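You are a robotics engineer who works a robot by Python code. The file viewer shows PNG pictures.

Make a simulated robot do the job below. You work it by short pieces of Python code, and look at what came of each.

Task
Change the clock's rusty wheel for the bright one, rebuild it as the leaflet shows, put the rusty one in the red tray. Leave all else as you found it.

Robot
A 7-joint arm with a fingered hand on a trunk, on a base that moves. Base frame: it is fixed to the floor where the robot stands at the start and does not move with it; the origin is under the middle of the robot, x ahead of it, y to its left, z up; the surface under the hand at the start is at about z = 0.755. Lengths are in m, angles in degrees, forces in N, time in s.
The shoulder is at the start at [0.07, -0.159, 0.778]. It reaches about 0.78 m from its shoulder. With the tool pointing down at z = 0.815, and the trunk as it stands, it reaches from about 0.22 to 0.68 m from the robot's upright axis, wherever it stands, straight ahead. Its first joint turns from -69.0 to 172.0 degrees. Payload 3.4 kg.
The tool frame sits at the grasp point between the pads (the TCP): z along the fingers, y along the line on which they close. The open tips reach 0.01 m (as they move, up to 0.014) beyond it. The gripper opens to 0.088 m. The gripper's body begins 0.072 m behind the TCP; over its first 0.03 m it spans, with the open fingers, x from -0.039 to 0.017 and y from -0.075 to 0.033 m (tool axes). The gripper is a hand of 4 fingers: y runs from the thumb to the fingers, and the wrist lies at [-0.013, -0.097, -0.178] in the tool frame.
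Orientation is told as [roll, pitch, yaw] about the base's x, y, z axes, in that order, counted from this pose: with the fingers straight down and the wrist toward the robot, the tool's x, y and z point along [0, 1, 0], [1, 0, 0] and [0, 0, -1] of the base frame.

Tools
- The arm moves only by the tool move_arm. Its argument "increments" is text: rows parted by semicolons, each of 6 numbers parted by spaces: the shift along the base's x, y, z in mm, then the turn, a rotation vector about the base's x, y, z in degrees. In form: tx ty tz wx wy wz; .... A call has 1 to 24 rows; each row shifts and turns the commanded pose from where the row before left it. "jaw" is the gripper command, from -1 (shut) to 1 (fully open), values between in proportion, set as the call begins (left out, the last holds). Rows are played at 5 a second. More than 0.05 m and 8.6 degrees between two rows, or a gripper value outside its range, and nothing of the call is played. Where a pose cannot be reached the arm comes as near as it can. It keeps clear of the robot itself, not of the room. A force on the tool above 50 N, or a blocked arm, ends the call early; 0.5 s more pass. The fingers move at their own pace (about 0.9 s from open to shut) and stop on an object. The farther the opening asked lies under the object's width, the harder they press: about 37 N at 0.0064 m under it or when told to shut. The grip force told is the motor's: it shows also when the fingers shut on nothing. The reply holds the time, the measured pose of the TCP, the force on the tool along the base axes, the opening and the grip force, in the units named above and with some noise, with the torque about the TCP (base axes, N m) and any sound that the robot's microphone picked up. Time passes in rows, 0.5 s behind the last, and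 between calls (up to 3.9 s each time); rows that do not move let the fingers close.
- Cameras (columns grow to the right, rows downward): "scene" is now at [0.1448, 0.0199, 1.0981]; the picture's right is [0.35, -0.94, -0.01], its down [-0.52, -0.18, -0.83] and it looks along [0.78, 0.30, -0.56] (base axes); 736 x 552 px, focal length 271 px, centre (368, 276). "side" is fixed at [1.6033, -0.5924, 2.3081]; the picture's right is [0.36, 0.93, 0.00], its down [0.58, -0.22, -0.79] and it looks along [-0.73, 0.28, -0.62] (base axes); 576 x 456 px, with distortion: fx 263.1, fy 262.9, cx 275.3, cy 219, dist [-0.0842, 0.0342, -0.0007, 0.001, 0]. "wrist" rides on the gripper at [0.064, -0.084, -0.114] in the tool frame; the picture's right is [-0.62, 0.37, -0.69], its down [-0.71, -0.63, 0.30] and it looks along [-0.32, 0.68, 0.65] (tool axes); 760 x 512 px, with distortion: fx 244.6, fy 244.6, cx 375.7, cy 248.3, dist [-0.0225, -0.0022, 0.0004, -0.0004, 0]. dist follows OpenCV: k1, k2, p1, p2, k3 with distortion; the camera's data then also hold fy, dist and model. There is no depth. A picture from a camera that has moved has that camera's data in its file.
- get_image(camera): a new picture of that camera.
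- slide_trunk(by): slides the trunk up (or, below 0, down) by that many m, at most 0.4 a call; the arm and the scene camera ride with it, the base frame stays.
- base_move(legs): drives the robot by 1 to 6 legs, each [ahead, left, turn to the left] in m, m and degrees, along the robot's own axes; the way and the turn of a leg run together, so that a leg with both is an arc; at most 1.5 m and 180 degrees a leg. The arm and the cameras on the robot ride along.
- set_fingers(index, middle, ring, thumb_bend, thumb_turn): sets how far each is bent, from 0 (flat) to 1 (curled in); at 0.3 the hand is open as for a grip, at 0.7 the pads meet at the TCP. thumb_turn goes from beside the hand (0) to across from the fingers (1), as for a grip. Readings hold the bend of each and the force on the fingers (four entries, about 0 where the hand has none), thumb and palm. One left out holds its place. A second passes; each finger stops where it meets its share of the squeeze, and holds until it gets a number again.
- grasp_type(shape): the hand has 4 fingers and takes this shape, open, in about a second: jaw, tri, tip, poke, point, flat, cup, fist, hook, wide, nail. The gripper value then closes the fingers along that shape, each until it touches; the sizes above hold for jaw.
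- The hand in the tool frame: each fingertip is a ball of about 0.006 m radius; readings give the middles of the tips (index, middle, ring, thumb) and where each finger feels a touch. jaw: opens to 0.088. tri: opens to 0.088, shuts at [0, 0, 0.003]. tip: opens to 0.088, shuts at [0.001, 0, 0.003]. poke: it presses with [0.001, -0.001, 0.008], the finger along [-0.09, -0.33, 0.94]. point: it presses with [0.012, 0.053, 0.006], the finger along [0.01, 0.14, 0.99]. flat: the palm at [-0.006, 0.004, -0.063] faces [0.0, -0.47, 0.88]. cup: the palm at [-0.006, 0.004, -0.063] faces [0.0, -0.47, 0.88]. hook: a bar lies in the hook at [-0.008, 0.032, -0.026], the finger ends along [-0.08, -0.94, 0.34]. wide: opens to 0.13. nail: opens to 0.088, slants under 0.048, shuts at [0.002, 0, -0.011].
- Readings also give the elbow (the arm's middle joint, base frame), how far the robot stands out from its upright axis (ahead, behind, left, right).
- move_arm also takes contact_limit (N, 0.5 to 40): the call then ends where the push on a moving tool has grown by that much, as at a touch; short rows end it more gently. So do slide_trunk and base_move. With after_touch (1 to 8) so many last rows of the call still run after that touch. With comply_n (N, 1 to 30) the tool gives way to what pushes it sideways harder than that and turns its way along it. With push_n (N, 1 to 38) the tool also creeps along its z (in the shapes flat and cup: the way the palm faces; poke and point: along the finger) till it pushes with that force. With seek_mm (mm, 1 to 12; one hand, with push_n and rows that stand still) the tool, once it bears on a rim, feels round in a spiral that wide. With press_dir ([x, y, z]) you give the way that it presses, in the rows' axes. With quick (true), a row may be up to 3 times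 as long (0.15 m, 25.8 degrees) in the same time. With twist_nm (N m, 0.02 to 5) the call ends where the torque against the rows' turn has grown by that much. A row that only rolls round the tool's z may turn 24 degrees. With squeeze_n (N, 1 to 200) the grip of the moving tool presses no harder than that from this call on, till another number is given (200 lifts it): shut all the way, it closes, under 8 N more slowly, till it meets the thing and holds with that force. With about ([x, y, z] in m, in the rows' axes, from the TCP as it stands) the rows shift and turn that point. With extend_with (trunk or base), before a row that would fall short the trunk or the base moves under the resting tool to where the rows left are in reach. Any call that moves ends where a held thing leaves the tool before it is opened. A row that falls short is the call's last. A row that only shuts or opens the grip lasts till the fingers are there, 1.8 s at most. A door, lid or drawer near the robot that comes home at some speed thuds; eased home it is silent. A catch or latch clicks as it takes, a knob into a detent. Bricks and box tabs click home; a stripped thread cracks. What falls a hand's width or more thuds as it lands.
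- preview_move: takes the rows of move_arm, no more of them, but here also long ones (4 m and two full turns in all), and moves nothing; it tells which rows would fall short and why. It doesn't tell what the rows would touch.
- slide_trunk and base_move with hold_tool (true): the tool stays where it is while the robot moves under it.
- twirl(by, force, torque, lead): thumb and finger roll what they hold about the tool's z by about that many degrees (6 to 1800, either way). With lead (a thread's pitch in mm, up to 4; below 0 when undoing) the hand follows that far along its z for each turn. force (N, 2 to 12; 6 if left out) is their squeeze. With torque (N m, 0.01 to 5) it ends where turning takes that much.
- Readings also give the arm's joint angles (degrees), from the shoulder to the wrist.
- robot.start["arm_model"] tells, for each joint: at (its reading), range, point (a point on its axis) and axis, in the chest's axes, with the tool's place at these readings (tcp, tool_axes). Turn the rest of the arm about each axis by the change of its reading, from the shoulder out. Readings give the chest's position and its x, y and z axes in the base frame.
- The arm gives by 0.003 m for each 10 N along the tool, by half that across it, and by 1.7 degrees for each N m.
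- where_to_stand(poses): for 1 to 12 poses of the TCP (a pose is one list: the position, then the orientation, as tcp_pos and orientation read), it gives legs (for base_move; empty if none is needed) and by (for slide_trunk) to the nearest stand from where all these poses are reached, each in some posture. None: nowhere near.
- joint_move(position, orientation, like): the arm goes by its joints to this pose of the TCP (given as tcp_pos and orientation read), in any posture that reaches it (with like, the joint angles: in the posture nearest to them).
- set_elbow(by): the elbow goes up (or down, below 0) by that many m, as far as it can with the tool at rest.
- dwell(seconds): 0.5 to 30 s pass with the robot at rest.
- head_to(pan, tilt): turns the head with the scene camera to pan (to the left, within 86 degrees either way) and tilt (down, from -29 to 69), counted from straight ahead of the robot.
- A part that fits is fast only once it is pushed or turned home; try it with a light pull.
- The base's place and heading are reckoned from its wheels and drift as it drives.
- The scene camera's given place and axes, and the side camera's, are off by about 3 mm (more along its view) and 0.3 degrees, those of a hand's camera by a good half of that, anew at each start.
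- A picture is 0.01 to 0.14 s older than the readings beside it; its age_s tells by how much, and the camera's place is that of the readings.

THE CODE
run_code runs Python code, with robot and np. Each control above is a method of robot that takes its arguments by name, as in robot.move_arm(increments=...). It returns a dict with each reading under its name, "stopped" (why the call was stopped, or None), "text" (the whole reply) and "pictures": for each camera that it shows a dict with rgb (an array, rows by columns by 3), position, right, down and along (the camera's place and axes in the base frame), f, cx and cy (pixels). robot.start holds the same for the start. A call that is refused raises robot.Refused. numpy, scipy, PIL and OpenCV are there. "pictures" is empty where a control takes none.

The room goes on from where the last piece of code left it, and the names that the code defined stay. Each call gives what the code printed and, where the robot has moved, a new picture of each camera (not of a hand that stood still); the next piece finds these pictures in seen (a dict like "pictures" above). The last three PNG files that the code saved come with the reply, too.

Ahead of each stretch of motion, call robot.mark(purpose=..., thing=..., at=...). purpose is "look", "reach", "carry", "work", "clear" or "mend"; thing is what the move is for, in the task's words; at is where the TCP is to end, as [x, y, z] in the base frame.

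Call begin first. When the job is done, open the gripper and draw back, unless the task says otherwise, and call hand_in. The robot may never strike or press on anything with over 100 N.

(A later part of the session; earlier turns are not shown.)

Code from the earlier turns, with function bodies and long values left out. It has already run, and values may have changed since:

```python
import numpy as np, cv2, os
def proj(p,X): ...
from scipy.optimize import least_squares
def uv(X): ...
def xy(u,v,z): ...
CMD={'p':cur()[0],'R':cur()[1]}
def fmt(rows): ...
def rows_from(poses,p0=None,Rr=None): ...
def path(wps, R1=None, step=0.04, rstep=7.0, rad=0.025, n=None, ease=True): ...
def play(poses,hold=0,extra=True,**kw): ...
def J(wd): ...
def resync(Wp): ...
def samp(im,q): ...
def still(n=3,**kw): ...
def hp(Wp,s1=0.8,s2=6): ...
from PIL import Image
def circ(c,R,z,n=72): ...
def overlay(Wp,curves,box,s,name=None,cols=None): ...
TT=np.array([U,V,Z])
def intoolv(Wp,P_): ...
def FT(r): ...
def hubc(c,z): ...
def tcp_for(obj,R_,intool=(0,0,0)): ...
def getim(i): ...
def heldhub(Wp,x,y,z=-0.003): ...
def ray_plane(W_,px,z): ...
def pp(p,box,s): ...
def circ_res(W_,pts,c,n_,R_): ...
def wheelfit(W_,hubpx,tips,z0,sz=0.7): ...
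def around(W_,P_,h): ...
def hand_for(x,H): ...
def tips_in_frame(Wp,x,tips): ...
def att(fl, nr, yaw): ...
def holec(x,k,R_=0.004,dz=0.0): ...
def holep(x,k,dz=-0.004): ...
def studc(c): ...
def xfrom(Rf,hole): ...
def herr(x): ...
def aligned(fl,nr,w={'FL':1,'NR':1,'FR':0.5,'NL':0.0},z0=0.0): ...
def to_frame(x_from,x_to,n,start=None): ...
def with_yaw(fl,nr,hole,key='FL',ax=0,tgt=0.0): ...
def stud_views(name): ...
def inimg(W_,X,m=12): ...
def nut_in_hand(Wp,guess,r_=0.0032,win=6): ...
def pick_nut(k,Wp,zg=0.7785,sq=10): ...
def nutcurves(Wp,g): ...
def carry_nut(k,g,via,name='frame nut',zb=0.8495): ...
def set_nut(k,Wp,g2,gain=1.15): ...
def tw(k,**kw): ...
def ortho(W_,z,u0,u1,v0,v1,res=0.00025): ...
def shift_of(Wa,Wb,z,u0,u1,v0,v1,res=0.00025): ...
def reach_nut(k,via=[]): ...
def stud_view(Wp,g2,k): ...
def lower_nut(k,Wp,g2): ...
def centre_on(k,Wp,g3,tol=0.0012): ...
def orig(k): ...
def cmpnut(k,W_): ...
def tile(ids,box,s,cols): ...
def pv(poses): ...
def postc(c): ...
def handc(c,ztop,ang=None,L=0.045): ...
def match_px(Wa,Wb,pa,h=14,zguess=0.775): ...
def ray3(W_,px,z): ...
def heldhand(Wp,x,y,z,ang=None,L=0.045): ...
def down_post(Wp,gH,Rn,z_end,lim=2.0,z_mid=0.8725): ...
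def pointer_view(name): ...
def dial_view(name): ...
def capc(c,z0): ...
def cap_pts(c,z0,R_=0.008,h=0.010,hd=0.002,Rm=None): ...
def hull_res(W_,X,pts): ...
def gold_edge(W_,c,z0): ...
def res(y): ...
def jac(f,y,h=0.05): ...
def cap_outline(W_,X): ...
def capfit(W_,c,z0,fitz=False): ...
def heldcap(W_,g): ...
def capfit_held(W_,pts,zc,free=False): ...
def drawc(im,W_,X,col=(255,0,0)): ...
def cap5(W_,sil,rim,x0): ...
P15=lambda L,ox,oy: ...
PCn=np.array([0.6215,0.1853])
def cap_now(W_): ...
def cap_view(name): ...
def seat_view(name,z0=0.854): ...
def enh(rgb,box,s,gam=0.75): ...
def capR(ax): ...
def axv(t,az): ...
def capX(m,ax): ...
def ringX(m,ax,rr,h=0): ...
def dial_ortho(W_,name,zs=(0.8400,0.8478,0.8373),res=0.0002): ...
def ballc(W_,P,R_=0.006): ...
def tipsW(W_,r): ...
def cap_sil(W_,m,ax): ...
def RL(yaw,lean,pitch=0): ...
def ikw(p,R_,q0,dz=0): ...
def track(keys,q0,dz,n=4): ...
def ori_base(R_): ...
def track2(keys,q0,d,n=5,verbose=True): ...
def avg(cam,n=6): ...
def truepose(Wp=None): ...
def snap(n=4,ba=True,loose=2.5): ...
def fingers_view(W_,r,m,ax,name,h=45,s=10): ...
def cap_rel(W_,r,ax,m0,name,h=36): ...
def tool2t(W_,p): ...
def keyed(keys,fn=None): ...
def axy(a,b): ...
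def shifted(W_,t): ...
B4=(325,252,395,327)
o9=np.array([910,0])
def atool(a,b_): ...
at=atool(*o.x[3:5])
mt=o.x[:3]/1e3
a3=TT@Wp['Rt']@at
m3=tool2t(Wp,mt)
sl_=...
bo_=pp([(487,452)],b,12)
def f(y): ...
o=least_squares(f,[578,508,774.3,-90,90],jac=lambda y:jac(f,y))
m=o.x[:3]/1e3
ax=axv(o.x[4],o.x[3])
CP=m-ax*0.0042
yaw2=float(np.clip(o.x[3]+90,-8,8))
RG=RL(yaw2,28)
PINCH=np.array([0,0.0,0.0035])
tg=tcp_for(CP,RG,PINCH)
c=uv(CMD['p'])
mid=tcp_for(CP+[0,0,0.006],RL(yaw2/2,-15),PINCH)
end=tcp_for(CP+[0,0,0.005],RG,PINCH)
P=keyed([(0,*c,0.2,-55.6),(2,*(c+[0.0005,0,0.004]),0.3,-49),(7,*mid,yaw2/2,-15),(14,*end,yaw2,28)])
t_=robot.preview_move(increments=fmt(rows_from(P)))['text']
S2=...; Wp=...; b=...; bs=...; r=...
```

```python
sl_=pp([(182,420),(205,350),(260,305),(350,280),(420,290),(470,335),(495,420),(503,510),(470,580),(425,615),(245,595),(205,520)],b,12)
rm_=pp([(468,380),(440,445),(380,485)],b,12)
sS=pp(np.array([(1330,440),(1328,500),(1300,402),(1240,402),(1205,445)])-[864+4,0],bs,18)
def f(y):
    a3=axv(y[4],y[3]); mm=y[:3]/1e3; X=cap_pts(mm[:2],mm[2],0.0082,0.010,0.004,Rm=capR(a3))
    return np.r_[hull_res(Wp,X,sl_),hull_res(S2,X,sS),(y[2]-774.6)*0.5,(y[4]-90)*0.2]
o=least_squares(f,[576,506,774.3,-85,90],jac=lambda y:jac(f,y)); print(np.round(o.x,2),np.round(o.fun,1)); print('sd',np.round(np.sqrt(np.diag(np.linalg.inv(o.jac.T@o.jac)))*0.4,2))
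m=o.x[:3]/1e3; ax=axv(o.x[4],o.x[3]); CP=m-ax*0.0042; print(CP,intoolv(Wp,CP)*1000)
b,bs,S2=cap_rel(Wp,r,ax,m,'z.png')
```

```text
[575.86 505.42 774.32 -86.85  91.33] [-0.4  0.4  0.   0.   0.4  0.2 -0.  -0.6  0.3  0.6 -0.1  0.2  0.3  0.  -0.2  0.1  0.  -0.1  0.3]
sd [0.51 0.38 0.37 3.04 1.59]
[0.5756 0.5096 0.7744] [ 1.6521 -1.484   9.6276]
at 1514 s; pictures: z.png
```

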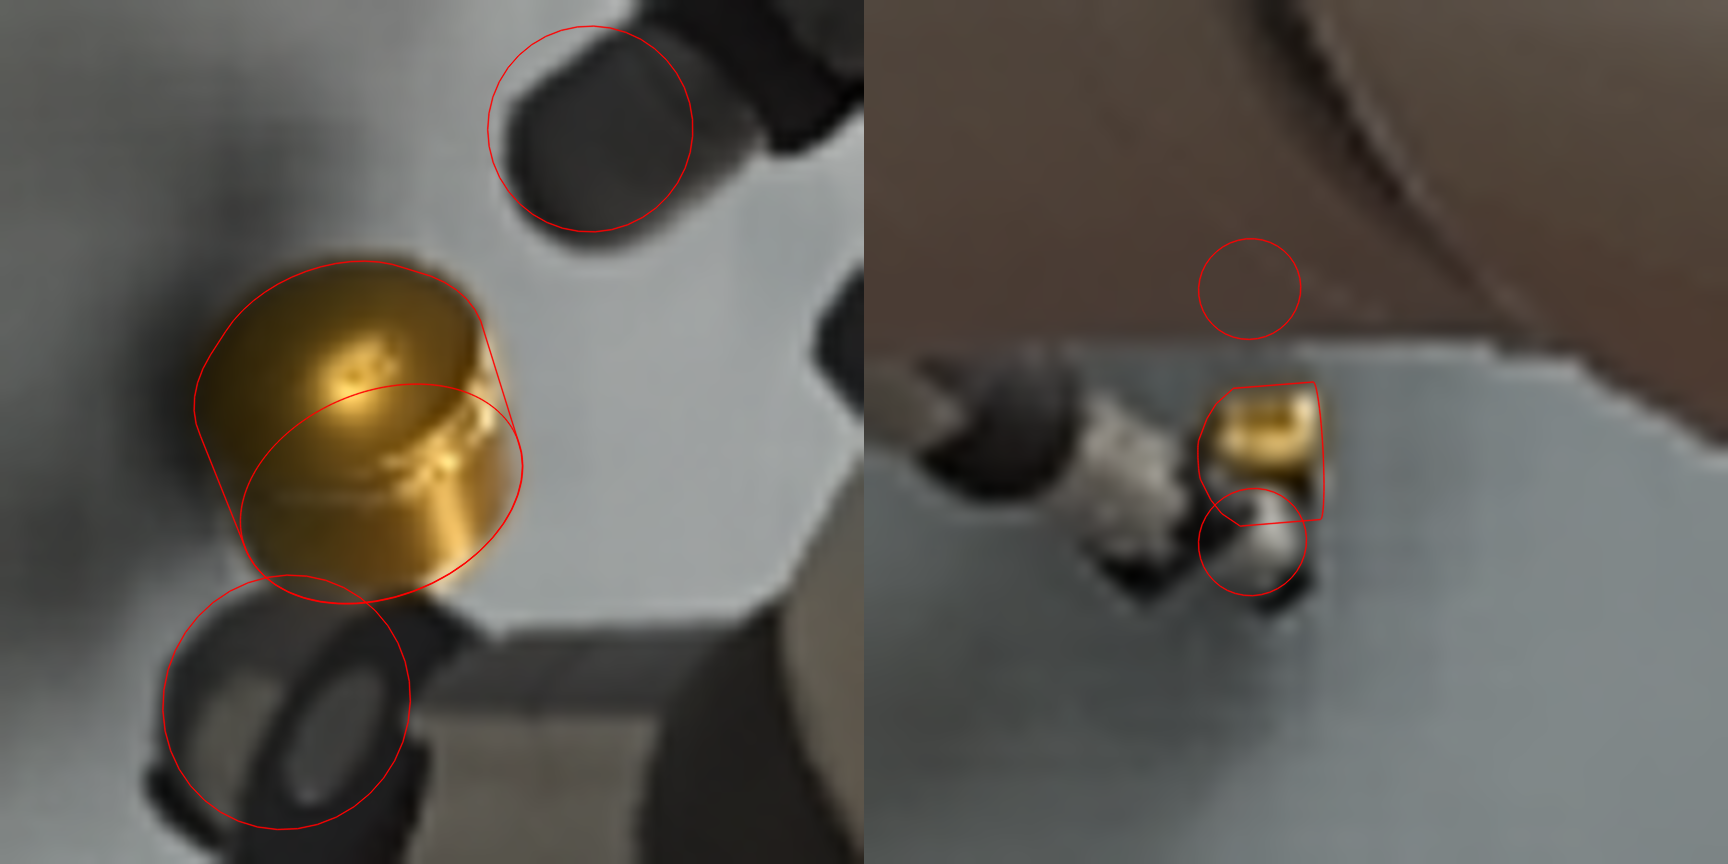

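```python
d=Wp['Rt']@np.array([0.0004,-0.0015,0.0060]); c=uv(CMD['p']); W223=Wp
r=play(path([tuple(c+TT@d)],n=3),hold=1,extra=False,contact_limit=2); FT(r)
Wp=snap(8); print(uv(Wp['tcp']-W223['tcp'])*1000,TT@d*1000,intoolv(Wp,CP)*1000)
b,bs,S2=cap_rel(Wp,r,ax,m,'z.png')
```

```text
t 1515.5 uvz [0.5766 0.5092 0.7789] ori [-27.79   0.14   6.33] F [ 0.38 -0.18 -1.2 ] T [-0.007  0.019  0.   ] w 0.0252 gf 0.1 stop None
   F uvz [ 0.38 -0.18 -1.2 ] T uvz [-0.007  0.019  0.   ] w 0.0252 ff [0.1, 0.1, 0.0, 0.1, 0.0, 0.0] tips [[0.0004, 0.0203, 0.0042], [0.0003, -0.0204, 0.003]] touch None None
snap 224 tcp [0.5758 0.509  0.7785] ori [-28.04   0.11   6.27] -cmd [-0.4  0.   1.2] eps [-0.9 -0.2 -0.4] n 528
[-1.4584 -3.5524 -4.8816] [-1.2228 -2.5841 -5.4989] [ 2.4778 -0.0583  3.3144]
at 1515 s; pictures: scene, wrist, side, z.png
```

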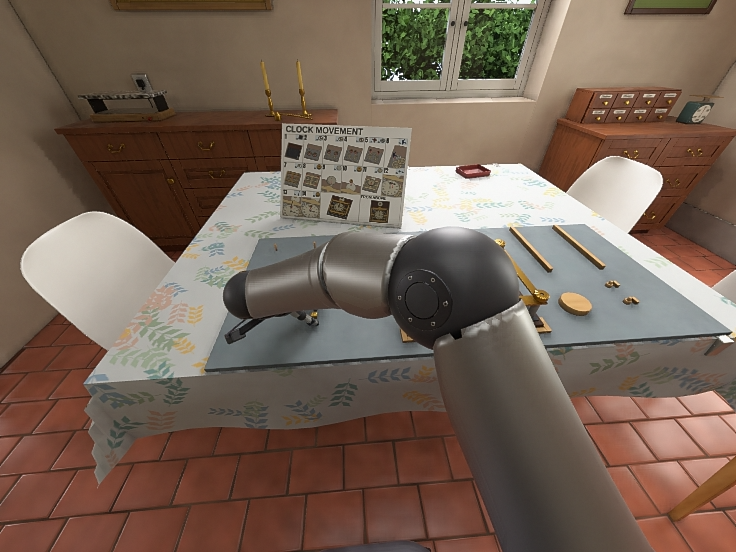

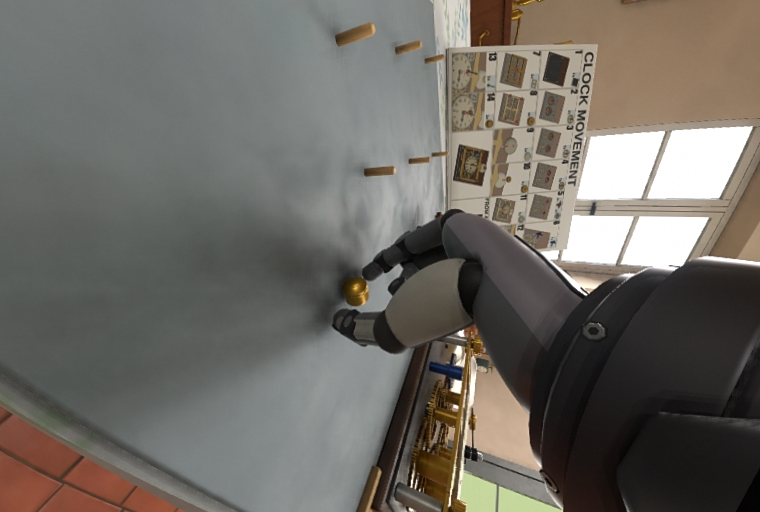

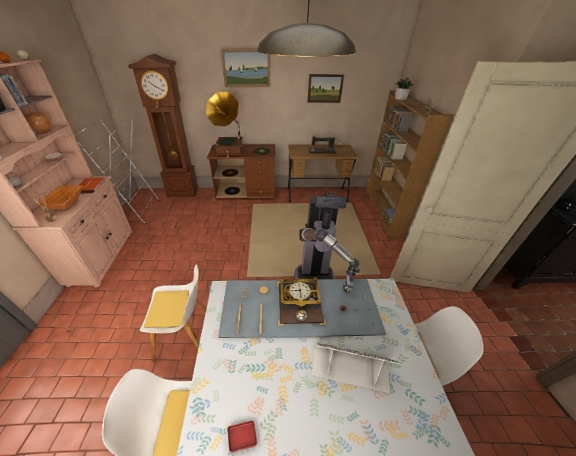

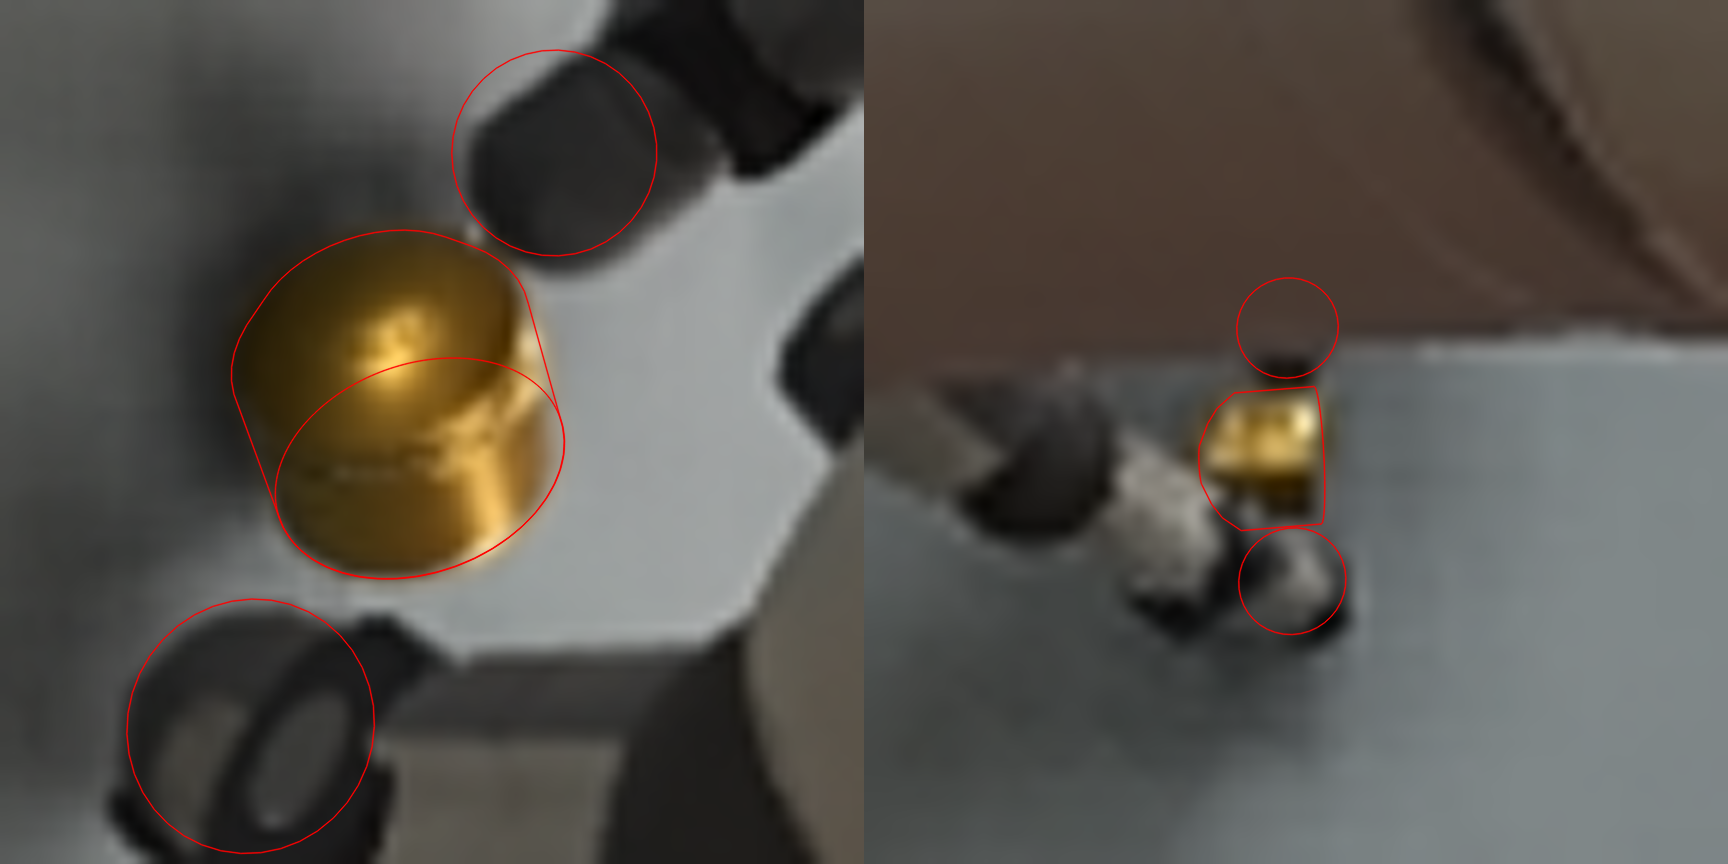

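```python
c=uv(CMD['p'])
r=play(path([tuple(c+[0,0.0016,-0.0004])],n=2),extra=False,contact_limit=2.5)
W225=snap(6); print(intoolv(W225,CP)*1000)
r=still(5,extra=False,jaw=-1,squeeze_n=2); FT(r)
Wp=snap(8)
b,bs,S2=cap_rel(Wp,r,ax,m,'z.png')
```

```text
t 1516.2 uvz [0.5761 0.5094 0.7782] ori [-27.86   0.09   6.25] F [0.03 0.22 0.6 ] T [-0.012 -0.026  0.05 ] w 0.0252 gf 0.1 stop None
snap 225 tcp [0.5754 0.5091 0.7774] ori [-27.97   0.1    6.3 ] -cmd [-0.7 -1.5  0.5] eps [-0.7 -0.3 -0.8] n 921
[1.8124 0.2437 2.387 ]
t 1517.8 uvz [0.5758 0.5097 0.7784] ori [-27.85   0.08   6.27] F [-0.2   0.25  0.7 ] T [ 0.004 -0.041  0.   ] w 0.0092 gf 2.1 stop None
   > mean force: [0.14, 0.2, 1.19]
   > touch: [[0.0008, 0.0079, 0.0052], -, -, [0.0015, -0.0092, 0.0046]]
   F uvz [0.06 0.24 1.19] T uvz [ 0.004 -0.041  0.   ] w 0.0092 ff [3.0, 0.0, 0.0, 0.0, 2.1, 0.0] tips [[0.0001, 0.0097, 0.0041], [-0.0001, -0.0135, 0.0025]] touch [[0.0008, 0.0079, 0.0052], None, None, [0.0015, -0.0092, 0.0046]] None
snap 226 tcp [0.5763 0.5095 0.777 ] ori [-27.98   0.03   6.33] -cmd [ 0.1 -1.   0.1] eps [ 0.4 -0.2 -1.4] n 1337
at 1518 s; pictures: scene, wrist, side, z.png
```

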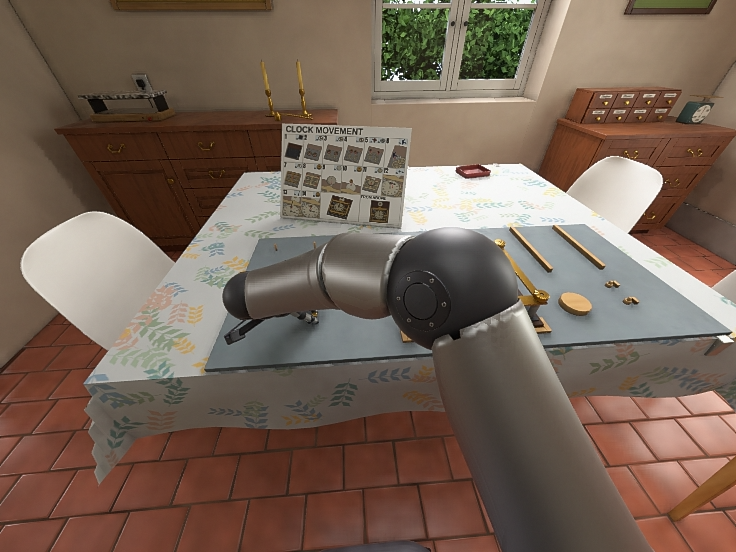

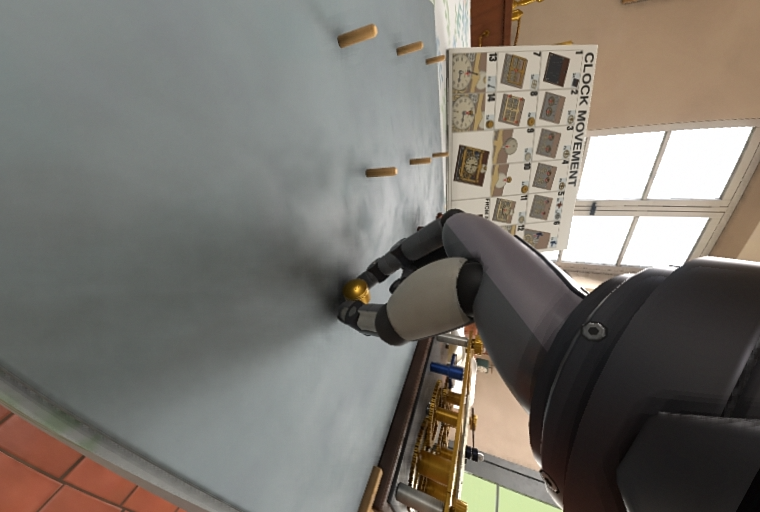

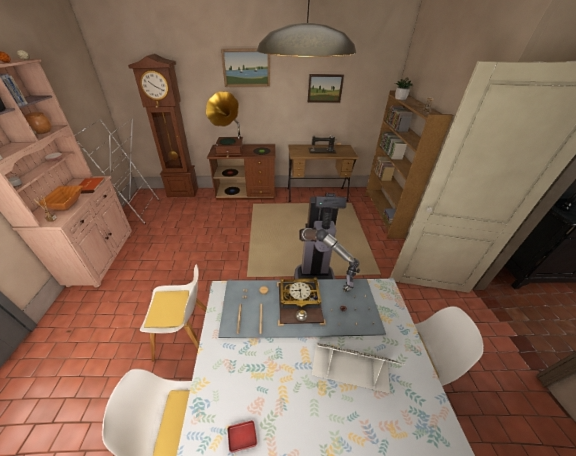

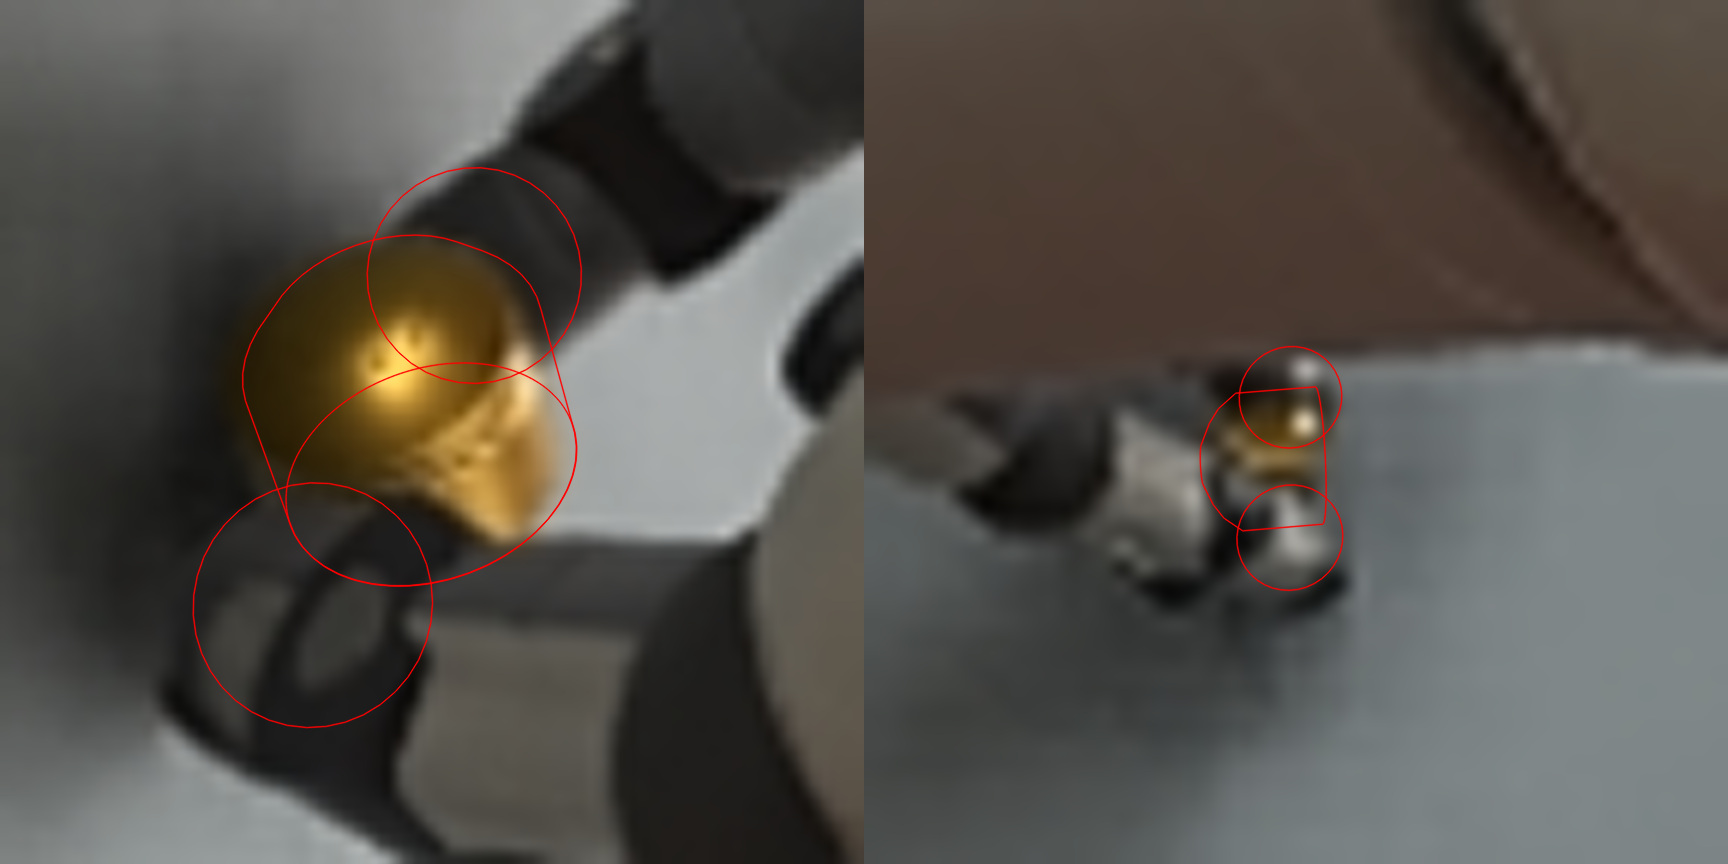

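```python
c=uv(CMD['p'])
r=play(path([tuple(c+[0,0,0.0035])],n=2),hold=3,extra=False); FT(r)
W226=Wp; Wp=snap(8)
Image.fromarray(np.hstack([enh(W226['rgb'],B4,13,0.6),enh(Wp['rgb'],B4,13,0.6)])).save('z.png')
```

```text
t 1518.9 uvz [0.5769 0.5097 0.7814] ori [-27.83   0.12   6.18] F [ 0.29 -0.21 -0.3 ] T [0.025 0.02  0.01 ] w 0.0092 gf 2.3 stop None
   > mean force: [-0.08, 0.5, -0.38]
   > touch: [[0.0005, 0.0065, 0.0024], -, -, [0.0011, -0.0091, 0.0031]]
   F uvz [-0.24  0.44 -0.38] T uvz [0.025 0.02  0.01 ] w 0.0092 ff [1.9, 0.1, 0.0, 0.0, 1.8, 0.1] tips [[0.0001, 0.0097, 0.0041], [-0.0001, -0.0135, 0.0025]] touch [[0.0005, 0.0065, 0.0024], None, None, [0.0011, -0.0091, 0.0031]] None
snap 227 tcp [0.5773 0.5094 0.7809] ori [-27.95   0.05   6.28] -cmd [ 1.1 -1.2  0.5] eps [ 0.4 -0.3 -0.5] n 1727
at 1519 s; pictures: scene, wrist, side, z.png
```

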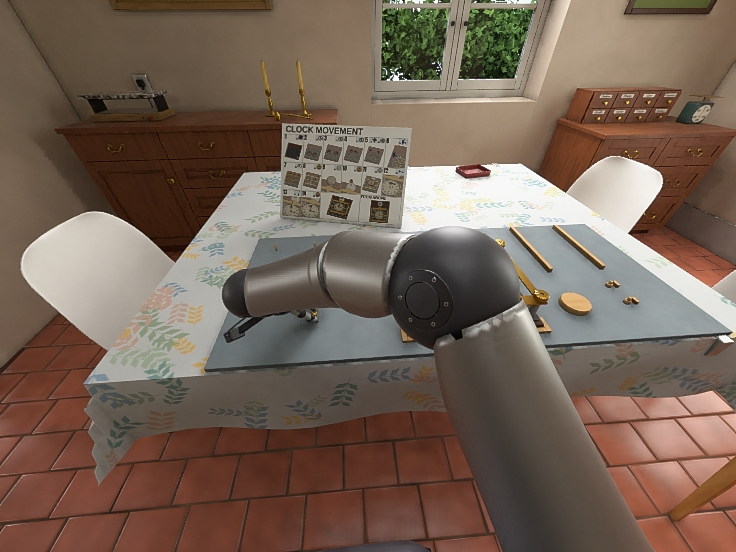

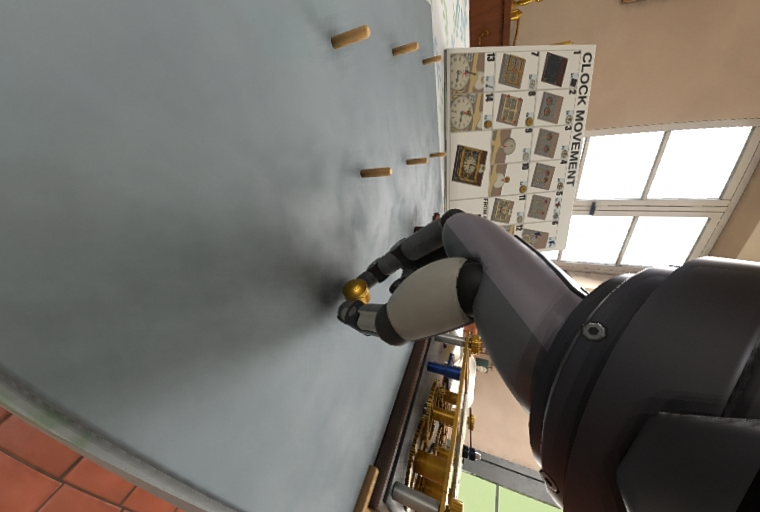

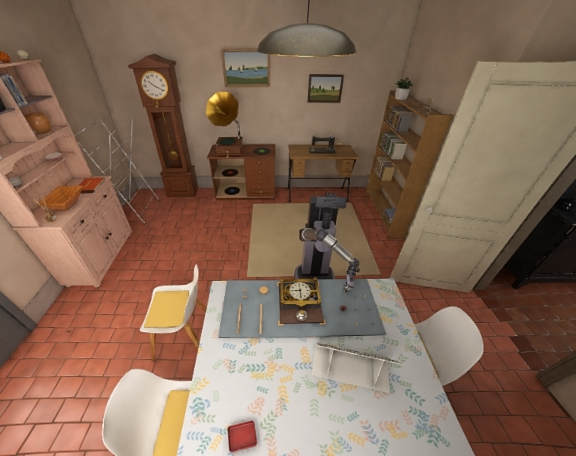

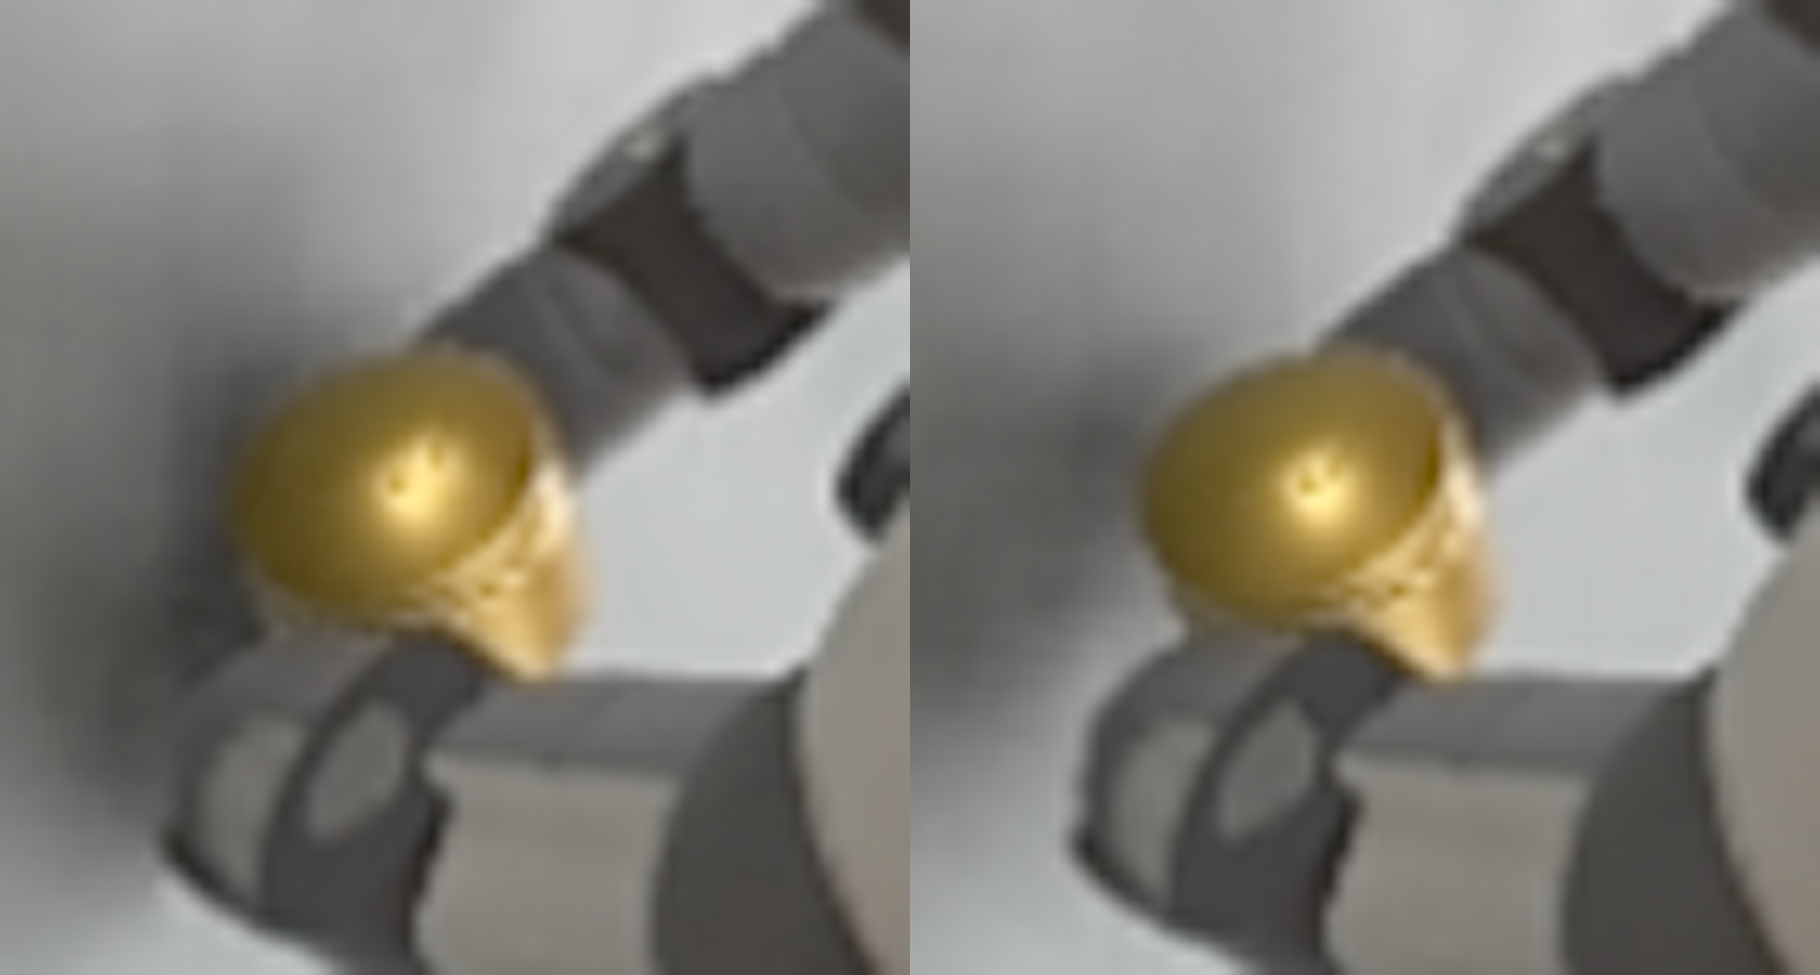

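```python
sl_=pp(np.array([(1138,520),(1150,455),(1205,390),(1280,353),(1350,345),(1415,372),(1455,430),(1485,510),(1503,580),(1492,640),(1470,680),(1185,635),(1160,590)])-o9,B4,13)
dm_=pp(np.array([(1440,450),(1415,530),(1350,595),(1270,625)])-o9,B4,13)
def f(y):
    at=atool(y[3],y[4]); mt=y[:3]/1e3; a3=TT@Wp['Rt']@at; m3=tool2t(Wp,mt); X=cap_pts(m3[:2],m3[2],0.0082,0.010,0.004,Rm=capR(a3))
    return np.r_[hull_res(Wp,X,sl_),(mt[1]-at[1]*0.004+0.0008)*1e3,y[4]*0.05,(y[3]+119)*0.1]
o=least_squares(f,[-2,-0.8,5,-118,0],jac=lambda y:jac(f,y)); print(np.round(o.x,2),np.round(o.fun,1))
at=atool(*o.x[3:5]); mt=o.x[:3]/1e3; print('4 mm in',(mt-at*0.004)*1000)
lean=-180-o.x[3]; print(lean)
robot.mark(purpose='carry',thing='cap onto the post',at=[float(x) for x in xy(0.6215,0.1853,0.862)])
c=uv(CMD['p'])
P=keyed([(0,*c,6.2,28),(6,0.580,0.507,0.805,4,-8),(16,0.590,0.470,0.872,0,-60)])
P2=keyed([(0,0.590,0.470,0.872,0,-60),(4,0.60,0.40,0.895,0,-60),(12,0.6215,0.19,0.893,0,-60),(14,0.6215,0.185,0.86,0,-60)])
t_=robot.preview_move(increments=fmt(rows_from(P+P2[1::2])))['text']; print(t_[:200])
if t_.startswith('every'):
    r=play(P,hold=0,extra=True); FT(r)
    Wp=snap(8); a3=TT@Wp['Rt']@at; m3=tool2t(Wp,mt); print(a3,m3)
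    b,bs,S2=cap_rel(Wp,r,a3,m3,'z.png')
```

```text
[  -2.19   -0.42    5.57 -121.02    4.79] [-0.3  0.1  0.1  0.1  0.4 -0.1 -0.4 -0.4 -0.3  0.2  0.6 -0.3 -0.2  0.1  0.2 -0.2]
4 mm in [ 1.2216 -0.748   3.5194]
-58.97981556468697
every row is in reach
fingertips at the last pose, as now bent (base frame): [[0.656, -0.034, 0.858], [0.629, -0.07, 0.875], [0.623, -0.082, 0.867], [0.633, -0.027, 0.859]]
t 1523.6 uvz [0.5917 0.469  0.873 ] ori [60.33  0.18  0.09] F [ 0.7  -0.17 -0.2 ] T [-0.015 -0.016  0.01 ] w 0.0092 gf 2.3 stop None
   cmd [0.59  0.47  0.872] tips [[0.0001, 0.0097, 0.0041], [-0.0064, -0.0028, -0.0417], [-0.0213, -0.0051, -0.0488], [-0.0001, -0.0135, 0.0025]] ff [1.9, 0.0, 0.0, 0.0, 1.9, 0.0] q [131.0, 42.0, 49.2, 109.4, -99.9, -6.3, 107.8]
   > touch: [[0.0001, 0.0063, 0.0029], -, -, [0.0003, -0.0091, 0.0043]]
   F uvz [ 0.7  -0.17 -0.2 ] T uvz [-0.015 -0.016  0.01 ] w 0.0092 ff [1.9, 0.0, 0.0, 0.0, 1.9, 0.0] tips [[0.0001, 0.0097, 0.0041], [-0.0001, -0.0135, 0.0025]] touch [[0.0001, 0.0063, 0.0029], None, None, [0.0003, -0.0091, 0.0043]] None
snap 228 tcp [0.5904 0.4697 0.8719] ori [60.26  0.31  0.04] -cmd [ 0.4 -0.3 -0.1] eps [-1.3  0.7 -1. ] n 1068
[ 0.0778  0.0224 -0.9967] [0.59   0.4734 0.8673]
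at 1524 s; pictures: scene, wrist, side, z.png
```

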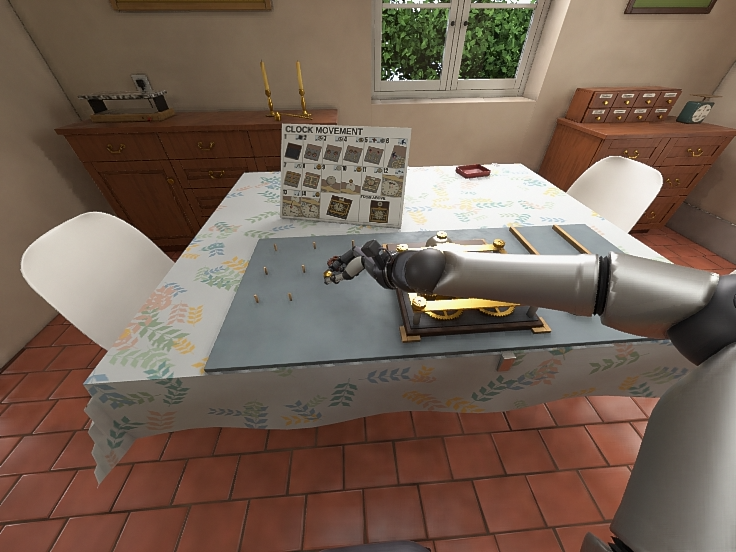

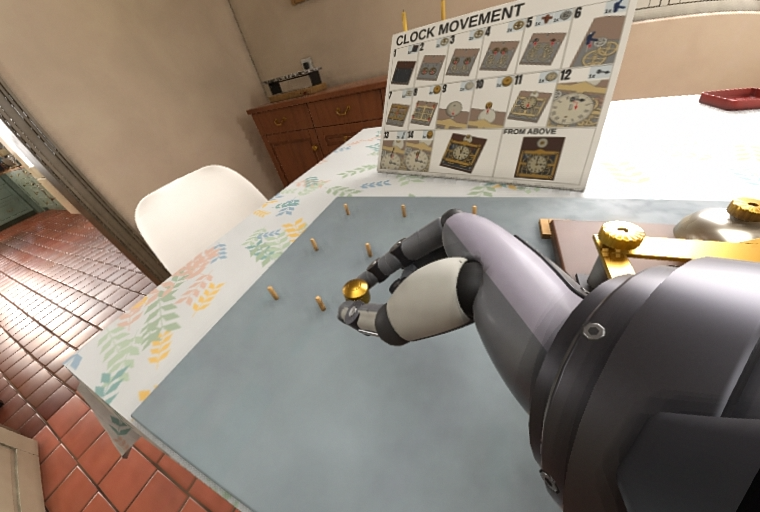

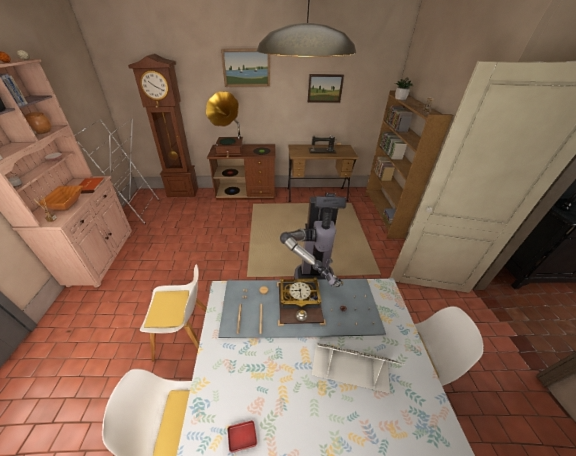

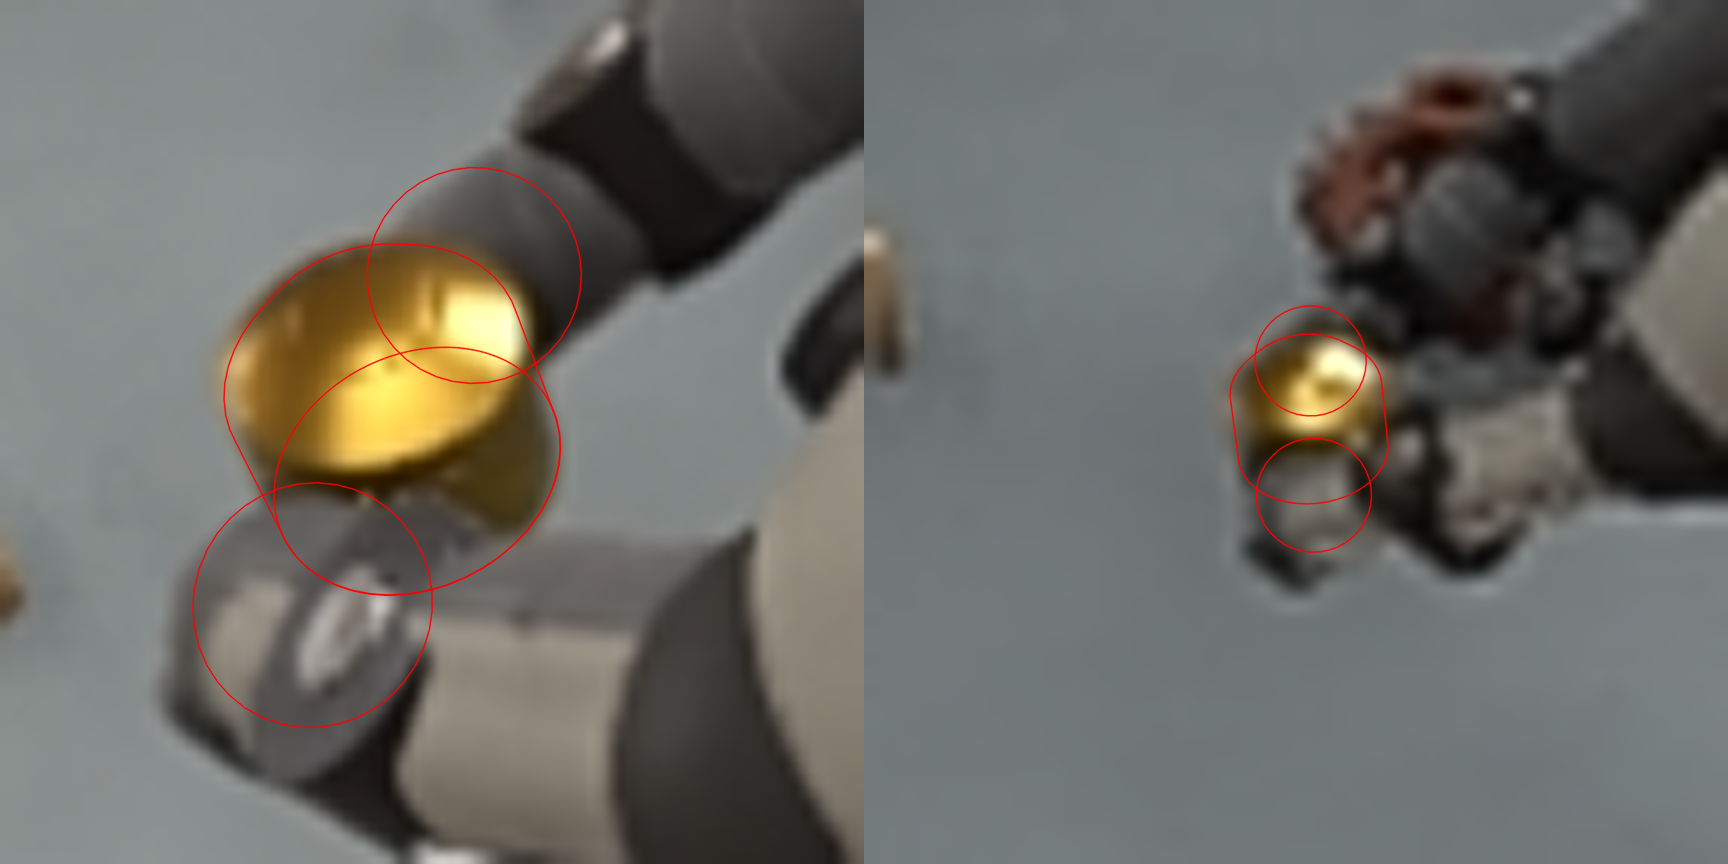

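```python
at=atool(-120.5,2.5); pin_t=np.array([0.0014,-0.0007,0.0034]); mouth_t=pin_t+at*0.0046; mt=pin_t+at*0.004
RP=RL(0,-59.5)
def tcp_mouth(P_,R_): return np.array(P_)-TT@R_@mouth_t
tg=tcp_mouth((*PCn,0.861+0.018),RP); print(tg)
resync(Wp); c=uv(CMD['p'])
P=keyed([(0,*c,0,-60.2),(4,0.600,0.405,0.896,0,-60),(11,0.620,0.205,0.896,0,-59.5),(15,*tg,0,-59.5)])
t_=robot.preview_move(increments=fmt(rows_from(P)))['text']; print(t_[:200])
HM=np.zeros((512,760),np.uint8); cv2.fillPoly(HM,[np.array([(325,300),(335,268),(375,240),(440,200),(760,190),(760,512),(520,512),(510,400),(468,335),(400,360),(328,345)])],1)
REF=[getim(198),getim(205)]
def dialreg(W_,t0=(0,0,0),verbose=True):
    rr_,aa_=np.meshgrid(np.arange(0.024,0.0665,0.0005),np.radians(np.arange(0,360,0.6)))
    keep=~(((np.abs((np.degrees(aa_)-1+180)%360-180)<22))|((np.abs((np.degrees(aa_)+89+180)%360-180)<28)&(rr_<0.045)))
    Pd=np.c_[PCn[0]+(rr_*np.cos(aa_))[keep],PCn[1]+(rr_*np.sin(aa_))[keep],np.full(keep.sum(),0.8373)]@TT
    def ok(W1,X_):
        q=proj(W1,X_); i=np.round(q).astype(int); g=(i[:,0]>4)&(i[:,0]<755)&(i[:,1]>4)&(i[:,1]<507); g[g]=HM[i[g,1],i[g,0]]==0; return g
    out=[]
    for R_ in REF:
        X_=Pd[ok(R_,Pd)&ok(W_,Pd)]; t=np.array(t0,float)
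        for s1 in (2.5,1.4,0.8):
            ref=samp(hp(R_,s1),proj(R_,X_)[None])[0]; g=hp(W_,s1)
            def f(y):
                v_=samp(g,proj(W_,X_-TT.T@y/1e3)[None])[0]; return v_/v_.std()-ref/ref.std()
            o=least_squares(f,t,jac=lambda y:np.array([(f(y+0.2*e)-f(y-0.2*e))/0.4 for e in np.eye(3)]).T,loss='soft_l1',f_scale=0.5,max_nfev=30); t=o.x
        out.append(t)
        if verbose: print('  dialreg',np.round(t,2),'res',round(float(np.sqrt(np.mean(o.fun**2))),2),len(X_))
    return np.mean(out,0)/1e3      # add to the picture's pose
if t_.startswith('every'):
    r=play(P,hold=1,extra=True); FT(r)
    Wp=snap(8); T_=dialreg(Wp); Q=shifted(Wp,T_)
    a3=TT@Wp['Rt']@at; mo=tool2t(Wp,mouth_t)+T_; m3=tool2t(Wp,mt)+T_; print('mouth - post',(mo-[*PCn,0.861])*1000)
    X=cap_pts(m3[:2],m3[2],0.0082,0.010,0.004,Rm=capR(a3))
    overlay(Q,[cap_outline(Q,X)]+handc(PCn,0.8533)+postc(PCn)+[circ(PCn,0.0685,0.8373)],(270,230,450,440),5,'z.png')
```

```text
[0.622  0.1817 0.8841]
every row is in reach
fingertips at the last pose, as now bent (base frame): [[0.655, -0.037, 0.883], [0.628, -0.073, 0.9], [0.622, -0.085, 0.891], [0.632, -0.03, 0.883]]
t 1527.1 uvz [0.6235 0.1824 0.8848] ori [59.48 -0.17 -0.  ] F [-0.41 -0.04 -1.5 ] T [ 0.026 -0.012 -0.02 ] w 0.0092 gf 1.8 stop None
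   cmd [0.622  0.1817 0.8841] tips [[0.0001, 0.0097, 0.0041], [-0.0064, -0.0028, -0.0417], [-0.0213, -0.0051, -0.0488], [-0.0001, -0.0135, 0.0025]] ff [1.8, 0.0, 0.0, 0.1, 1.7, 0.0] q [106.5, 72.4, 80.2, 80.0, -35.2, -50.1, 12.9]
   > touch: [[0.0002, 0.0055, 0.0031], -, -, [0.0008, -0.0093, 0.0038]]
   F uvz [-0.41 -0.04 -1.5 ] T uvz [ 0.026 -0.012 -0.02 ] w 0.0092 ff [1.8, 0.0, 0.0, 0.1, 1.7, 0.0] tips [[0.0001, 0.0097, 0.0041], [-0.0001, -0.0135, 0.0025]] touch [[0.0002, 0.0055, 0.0031], None, None, [0.0008, -0.0093, 0.0038]] None
snap 229 tcp [0.6222 0.1839 0.884 ] ori [59.49 -0.03 -0.23] -cmd [ 0.2  2.2 -0.1] eps [-1.3  1.4 -0.8] n 51
  dialreg [ 0.32 -2.08  0.33] res 0.23 23550
  dialreg [ 0.66 -2.07  0.24] res 0.5 23550
mouth - post [ 0.6724  0.1366 18.1431]
at 1527 s; pictures: scene, wrist, side, z.png
```

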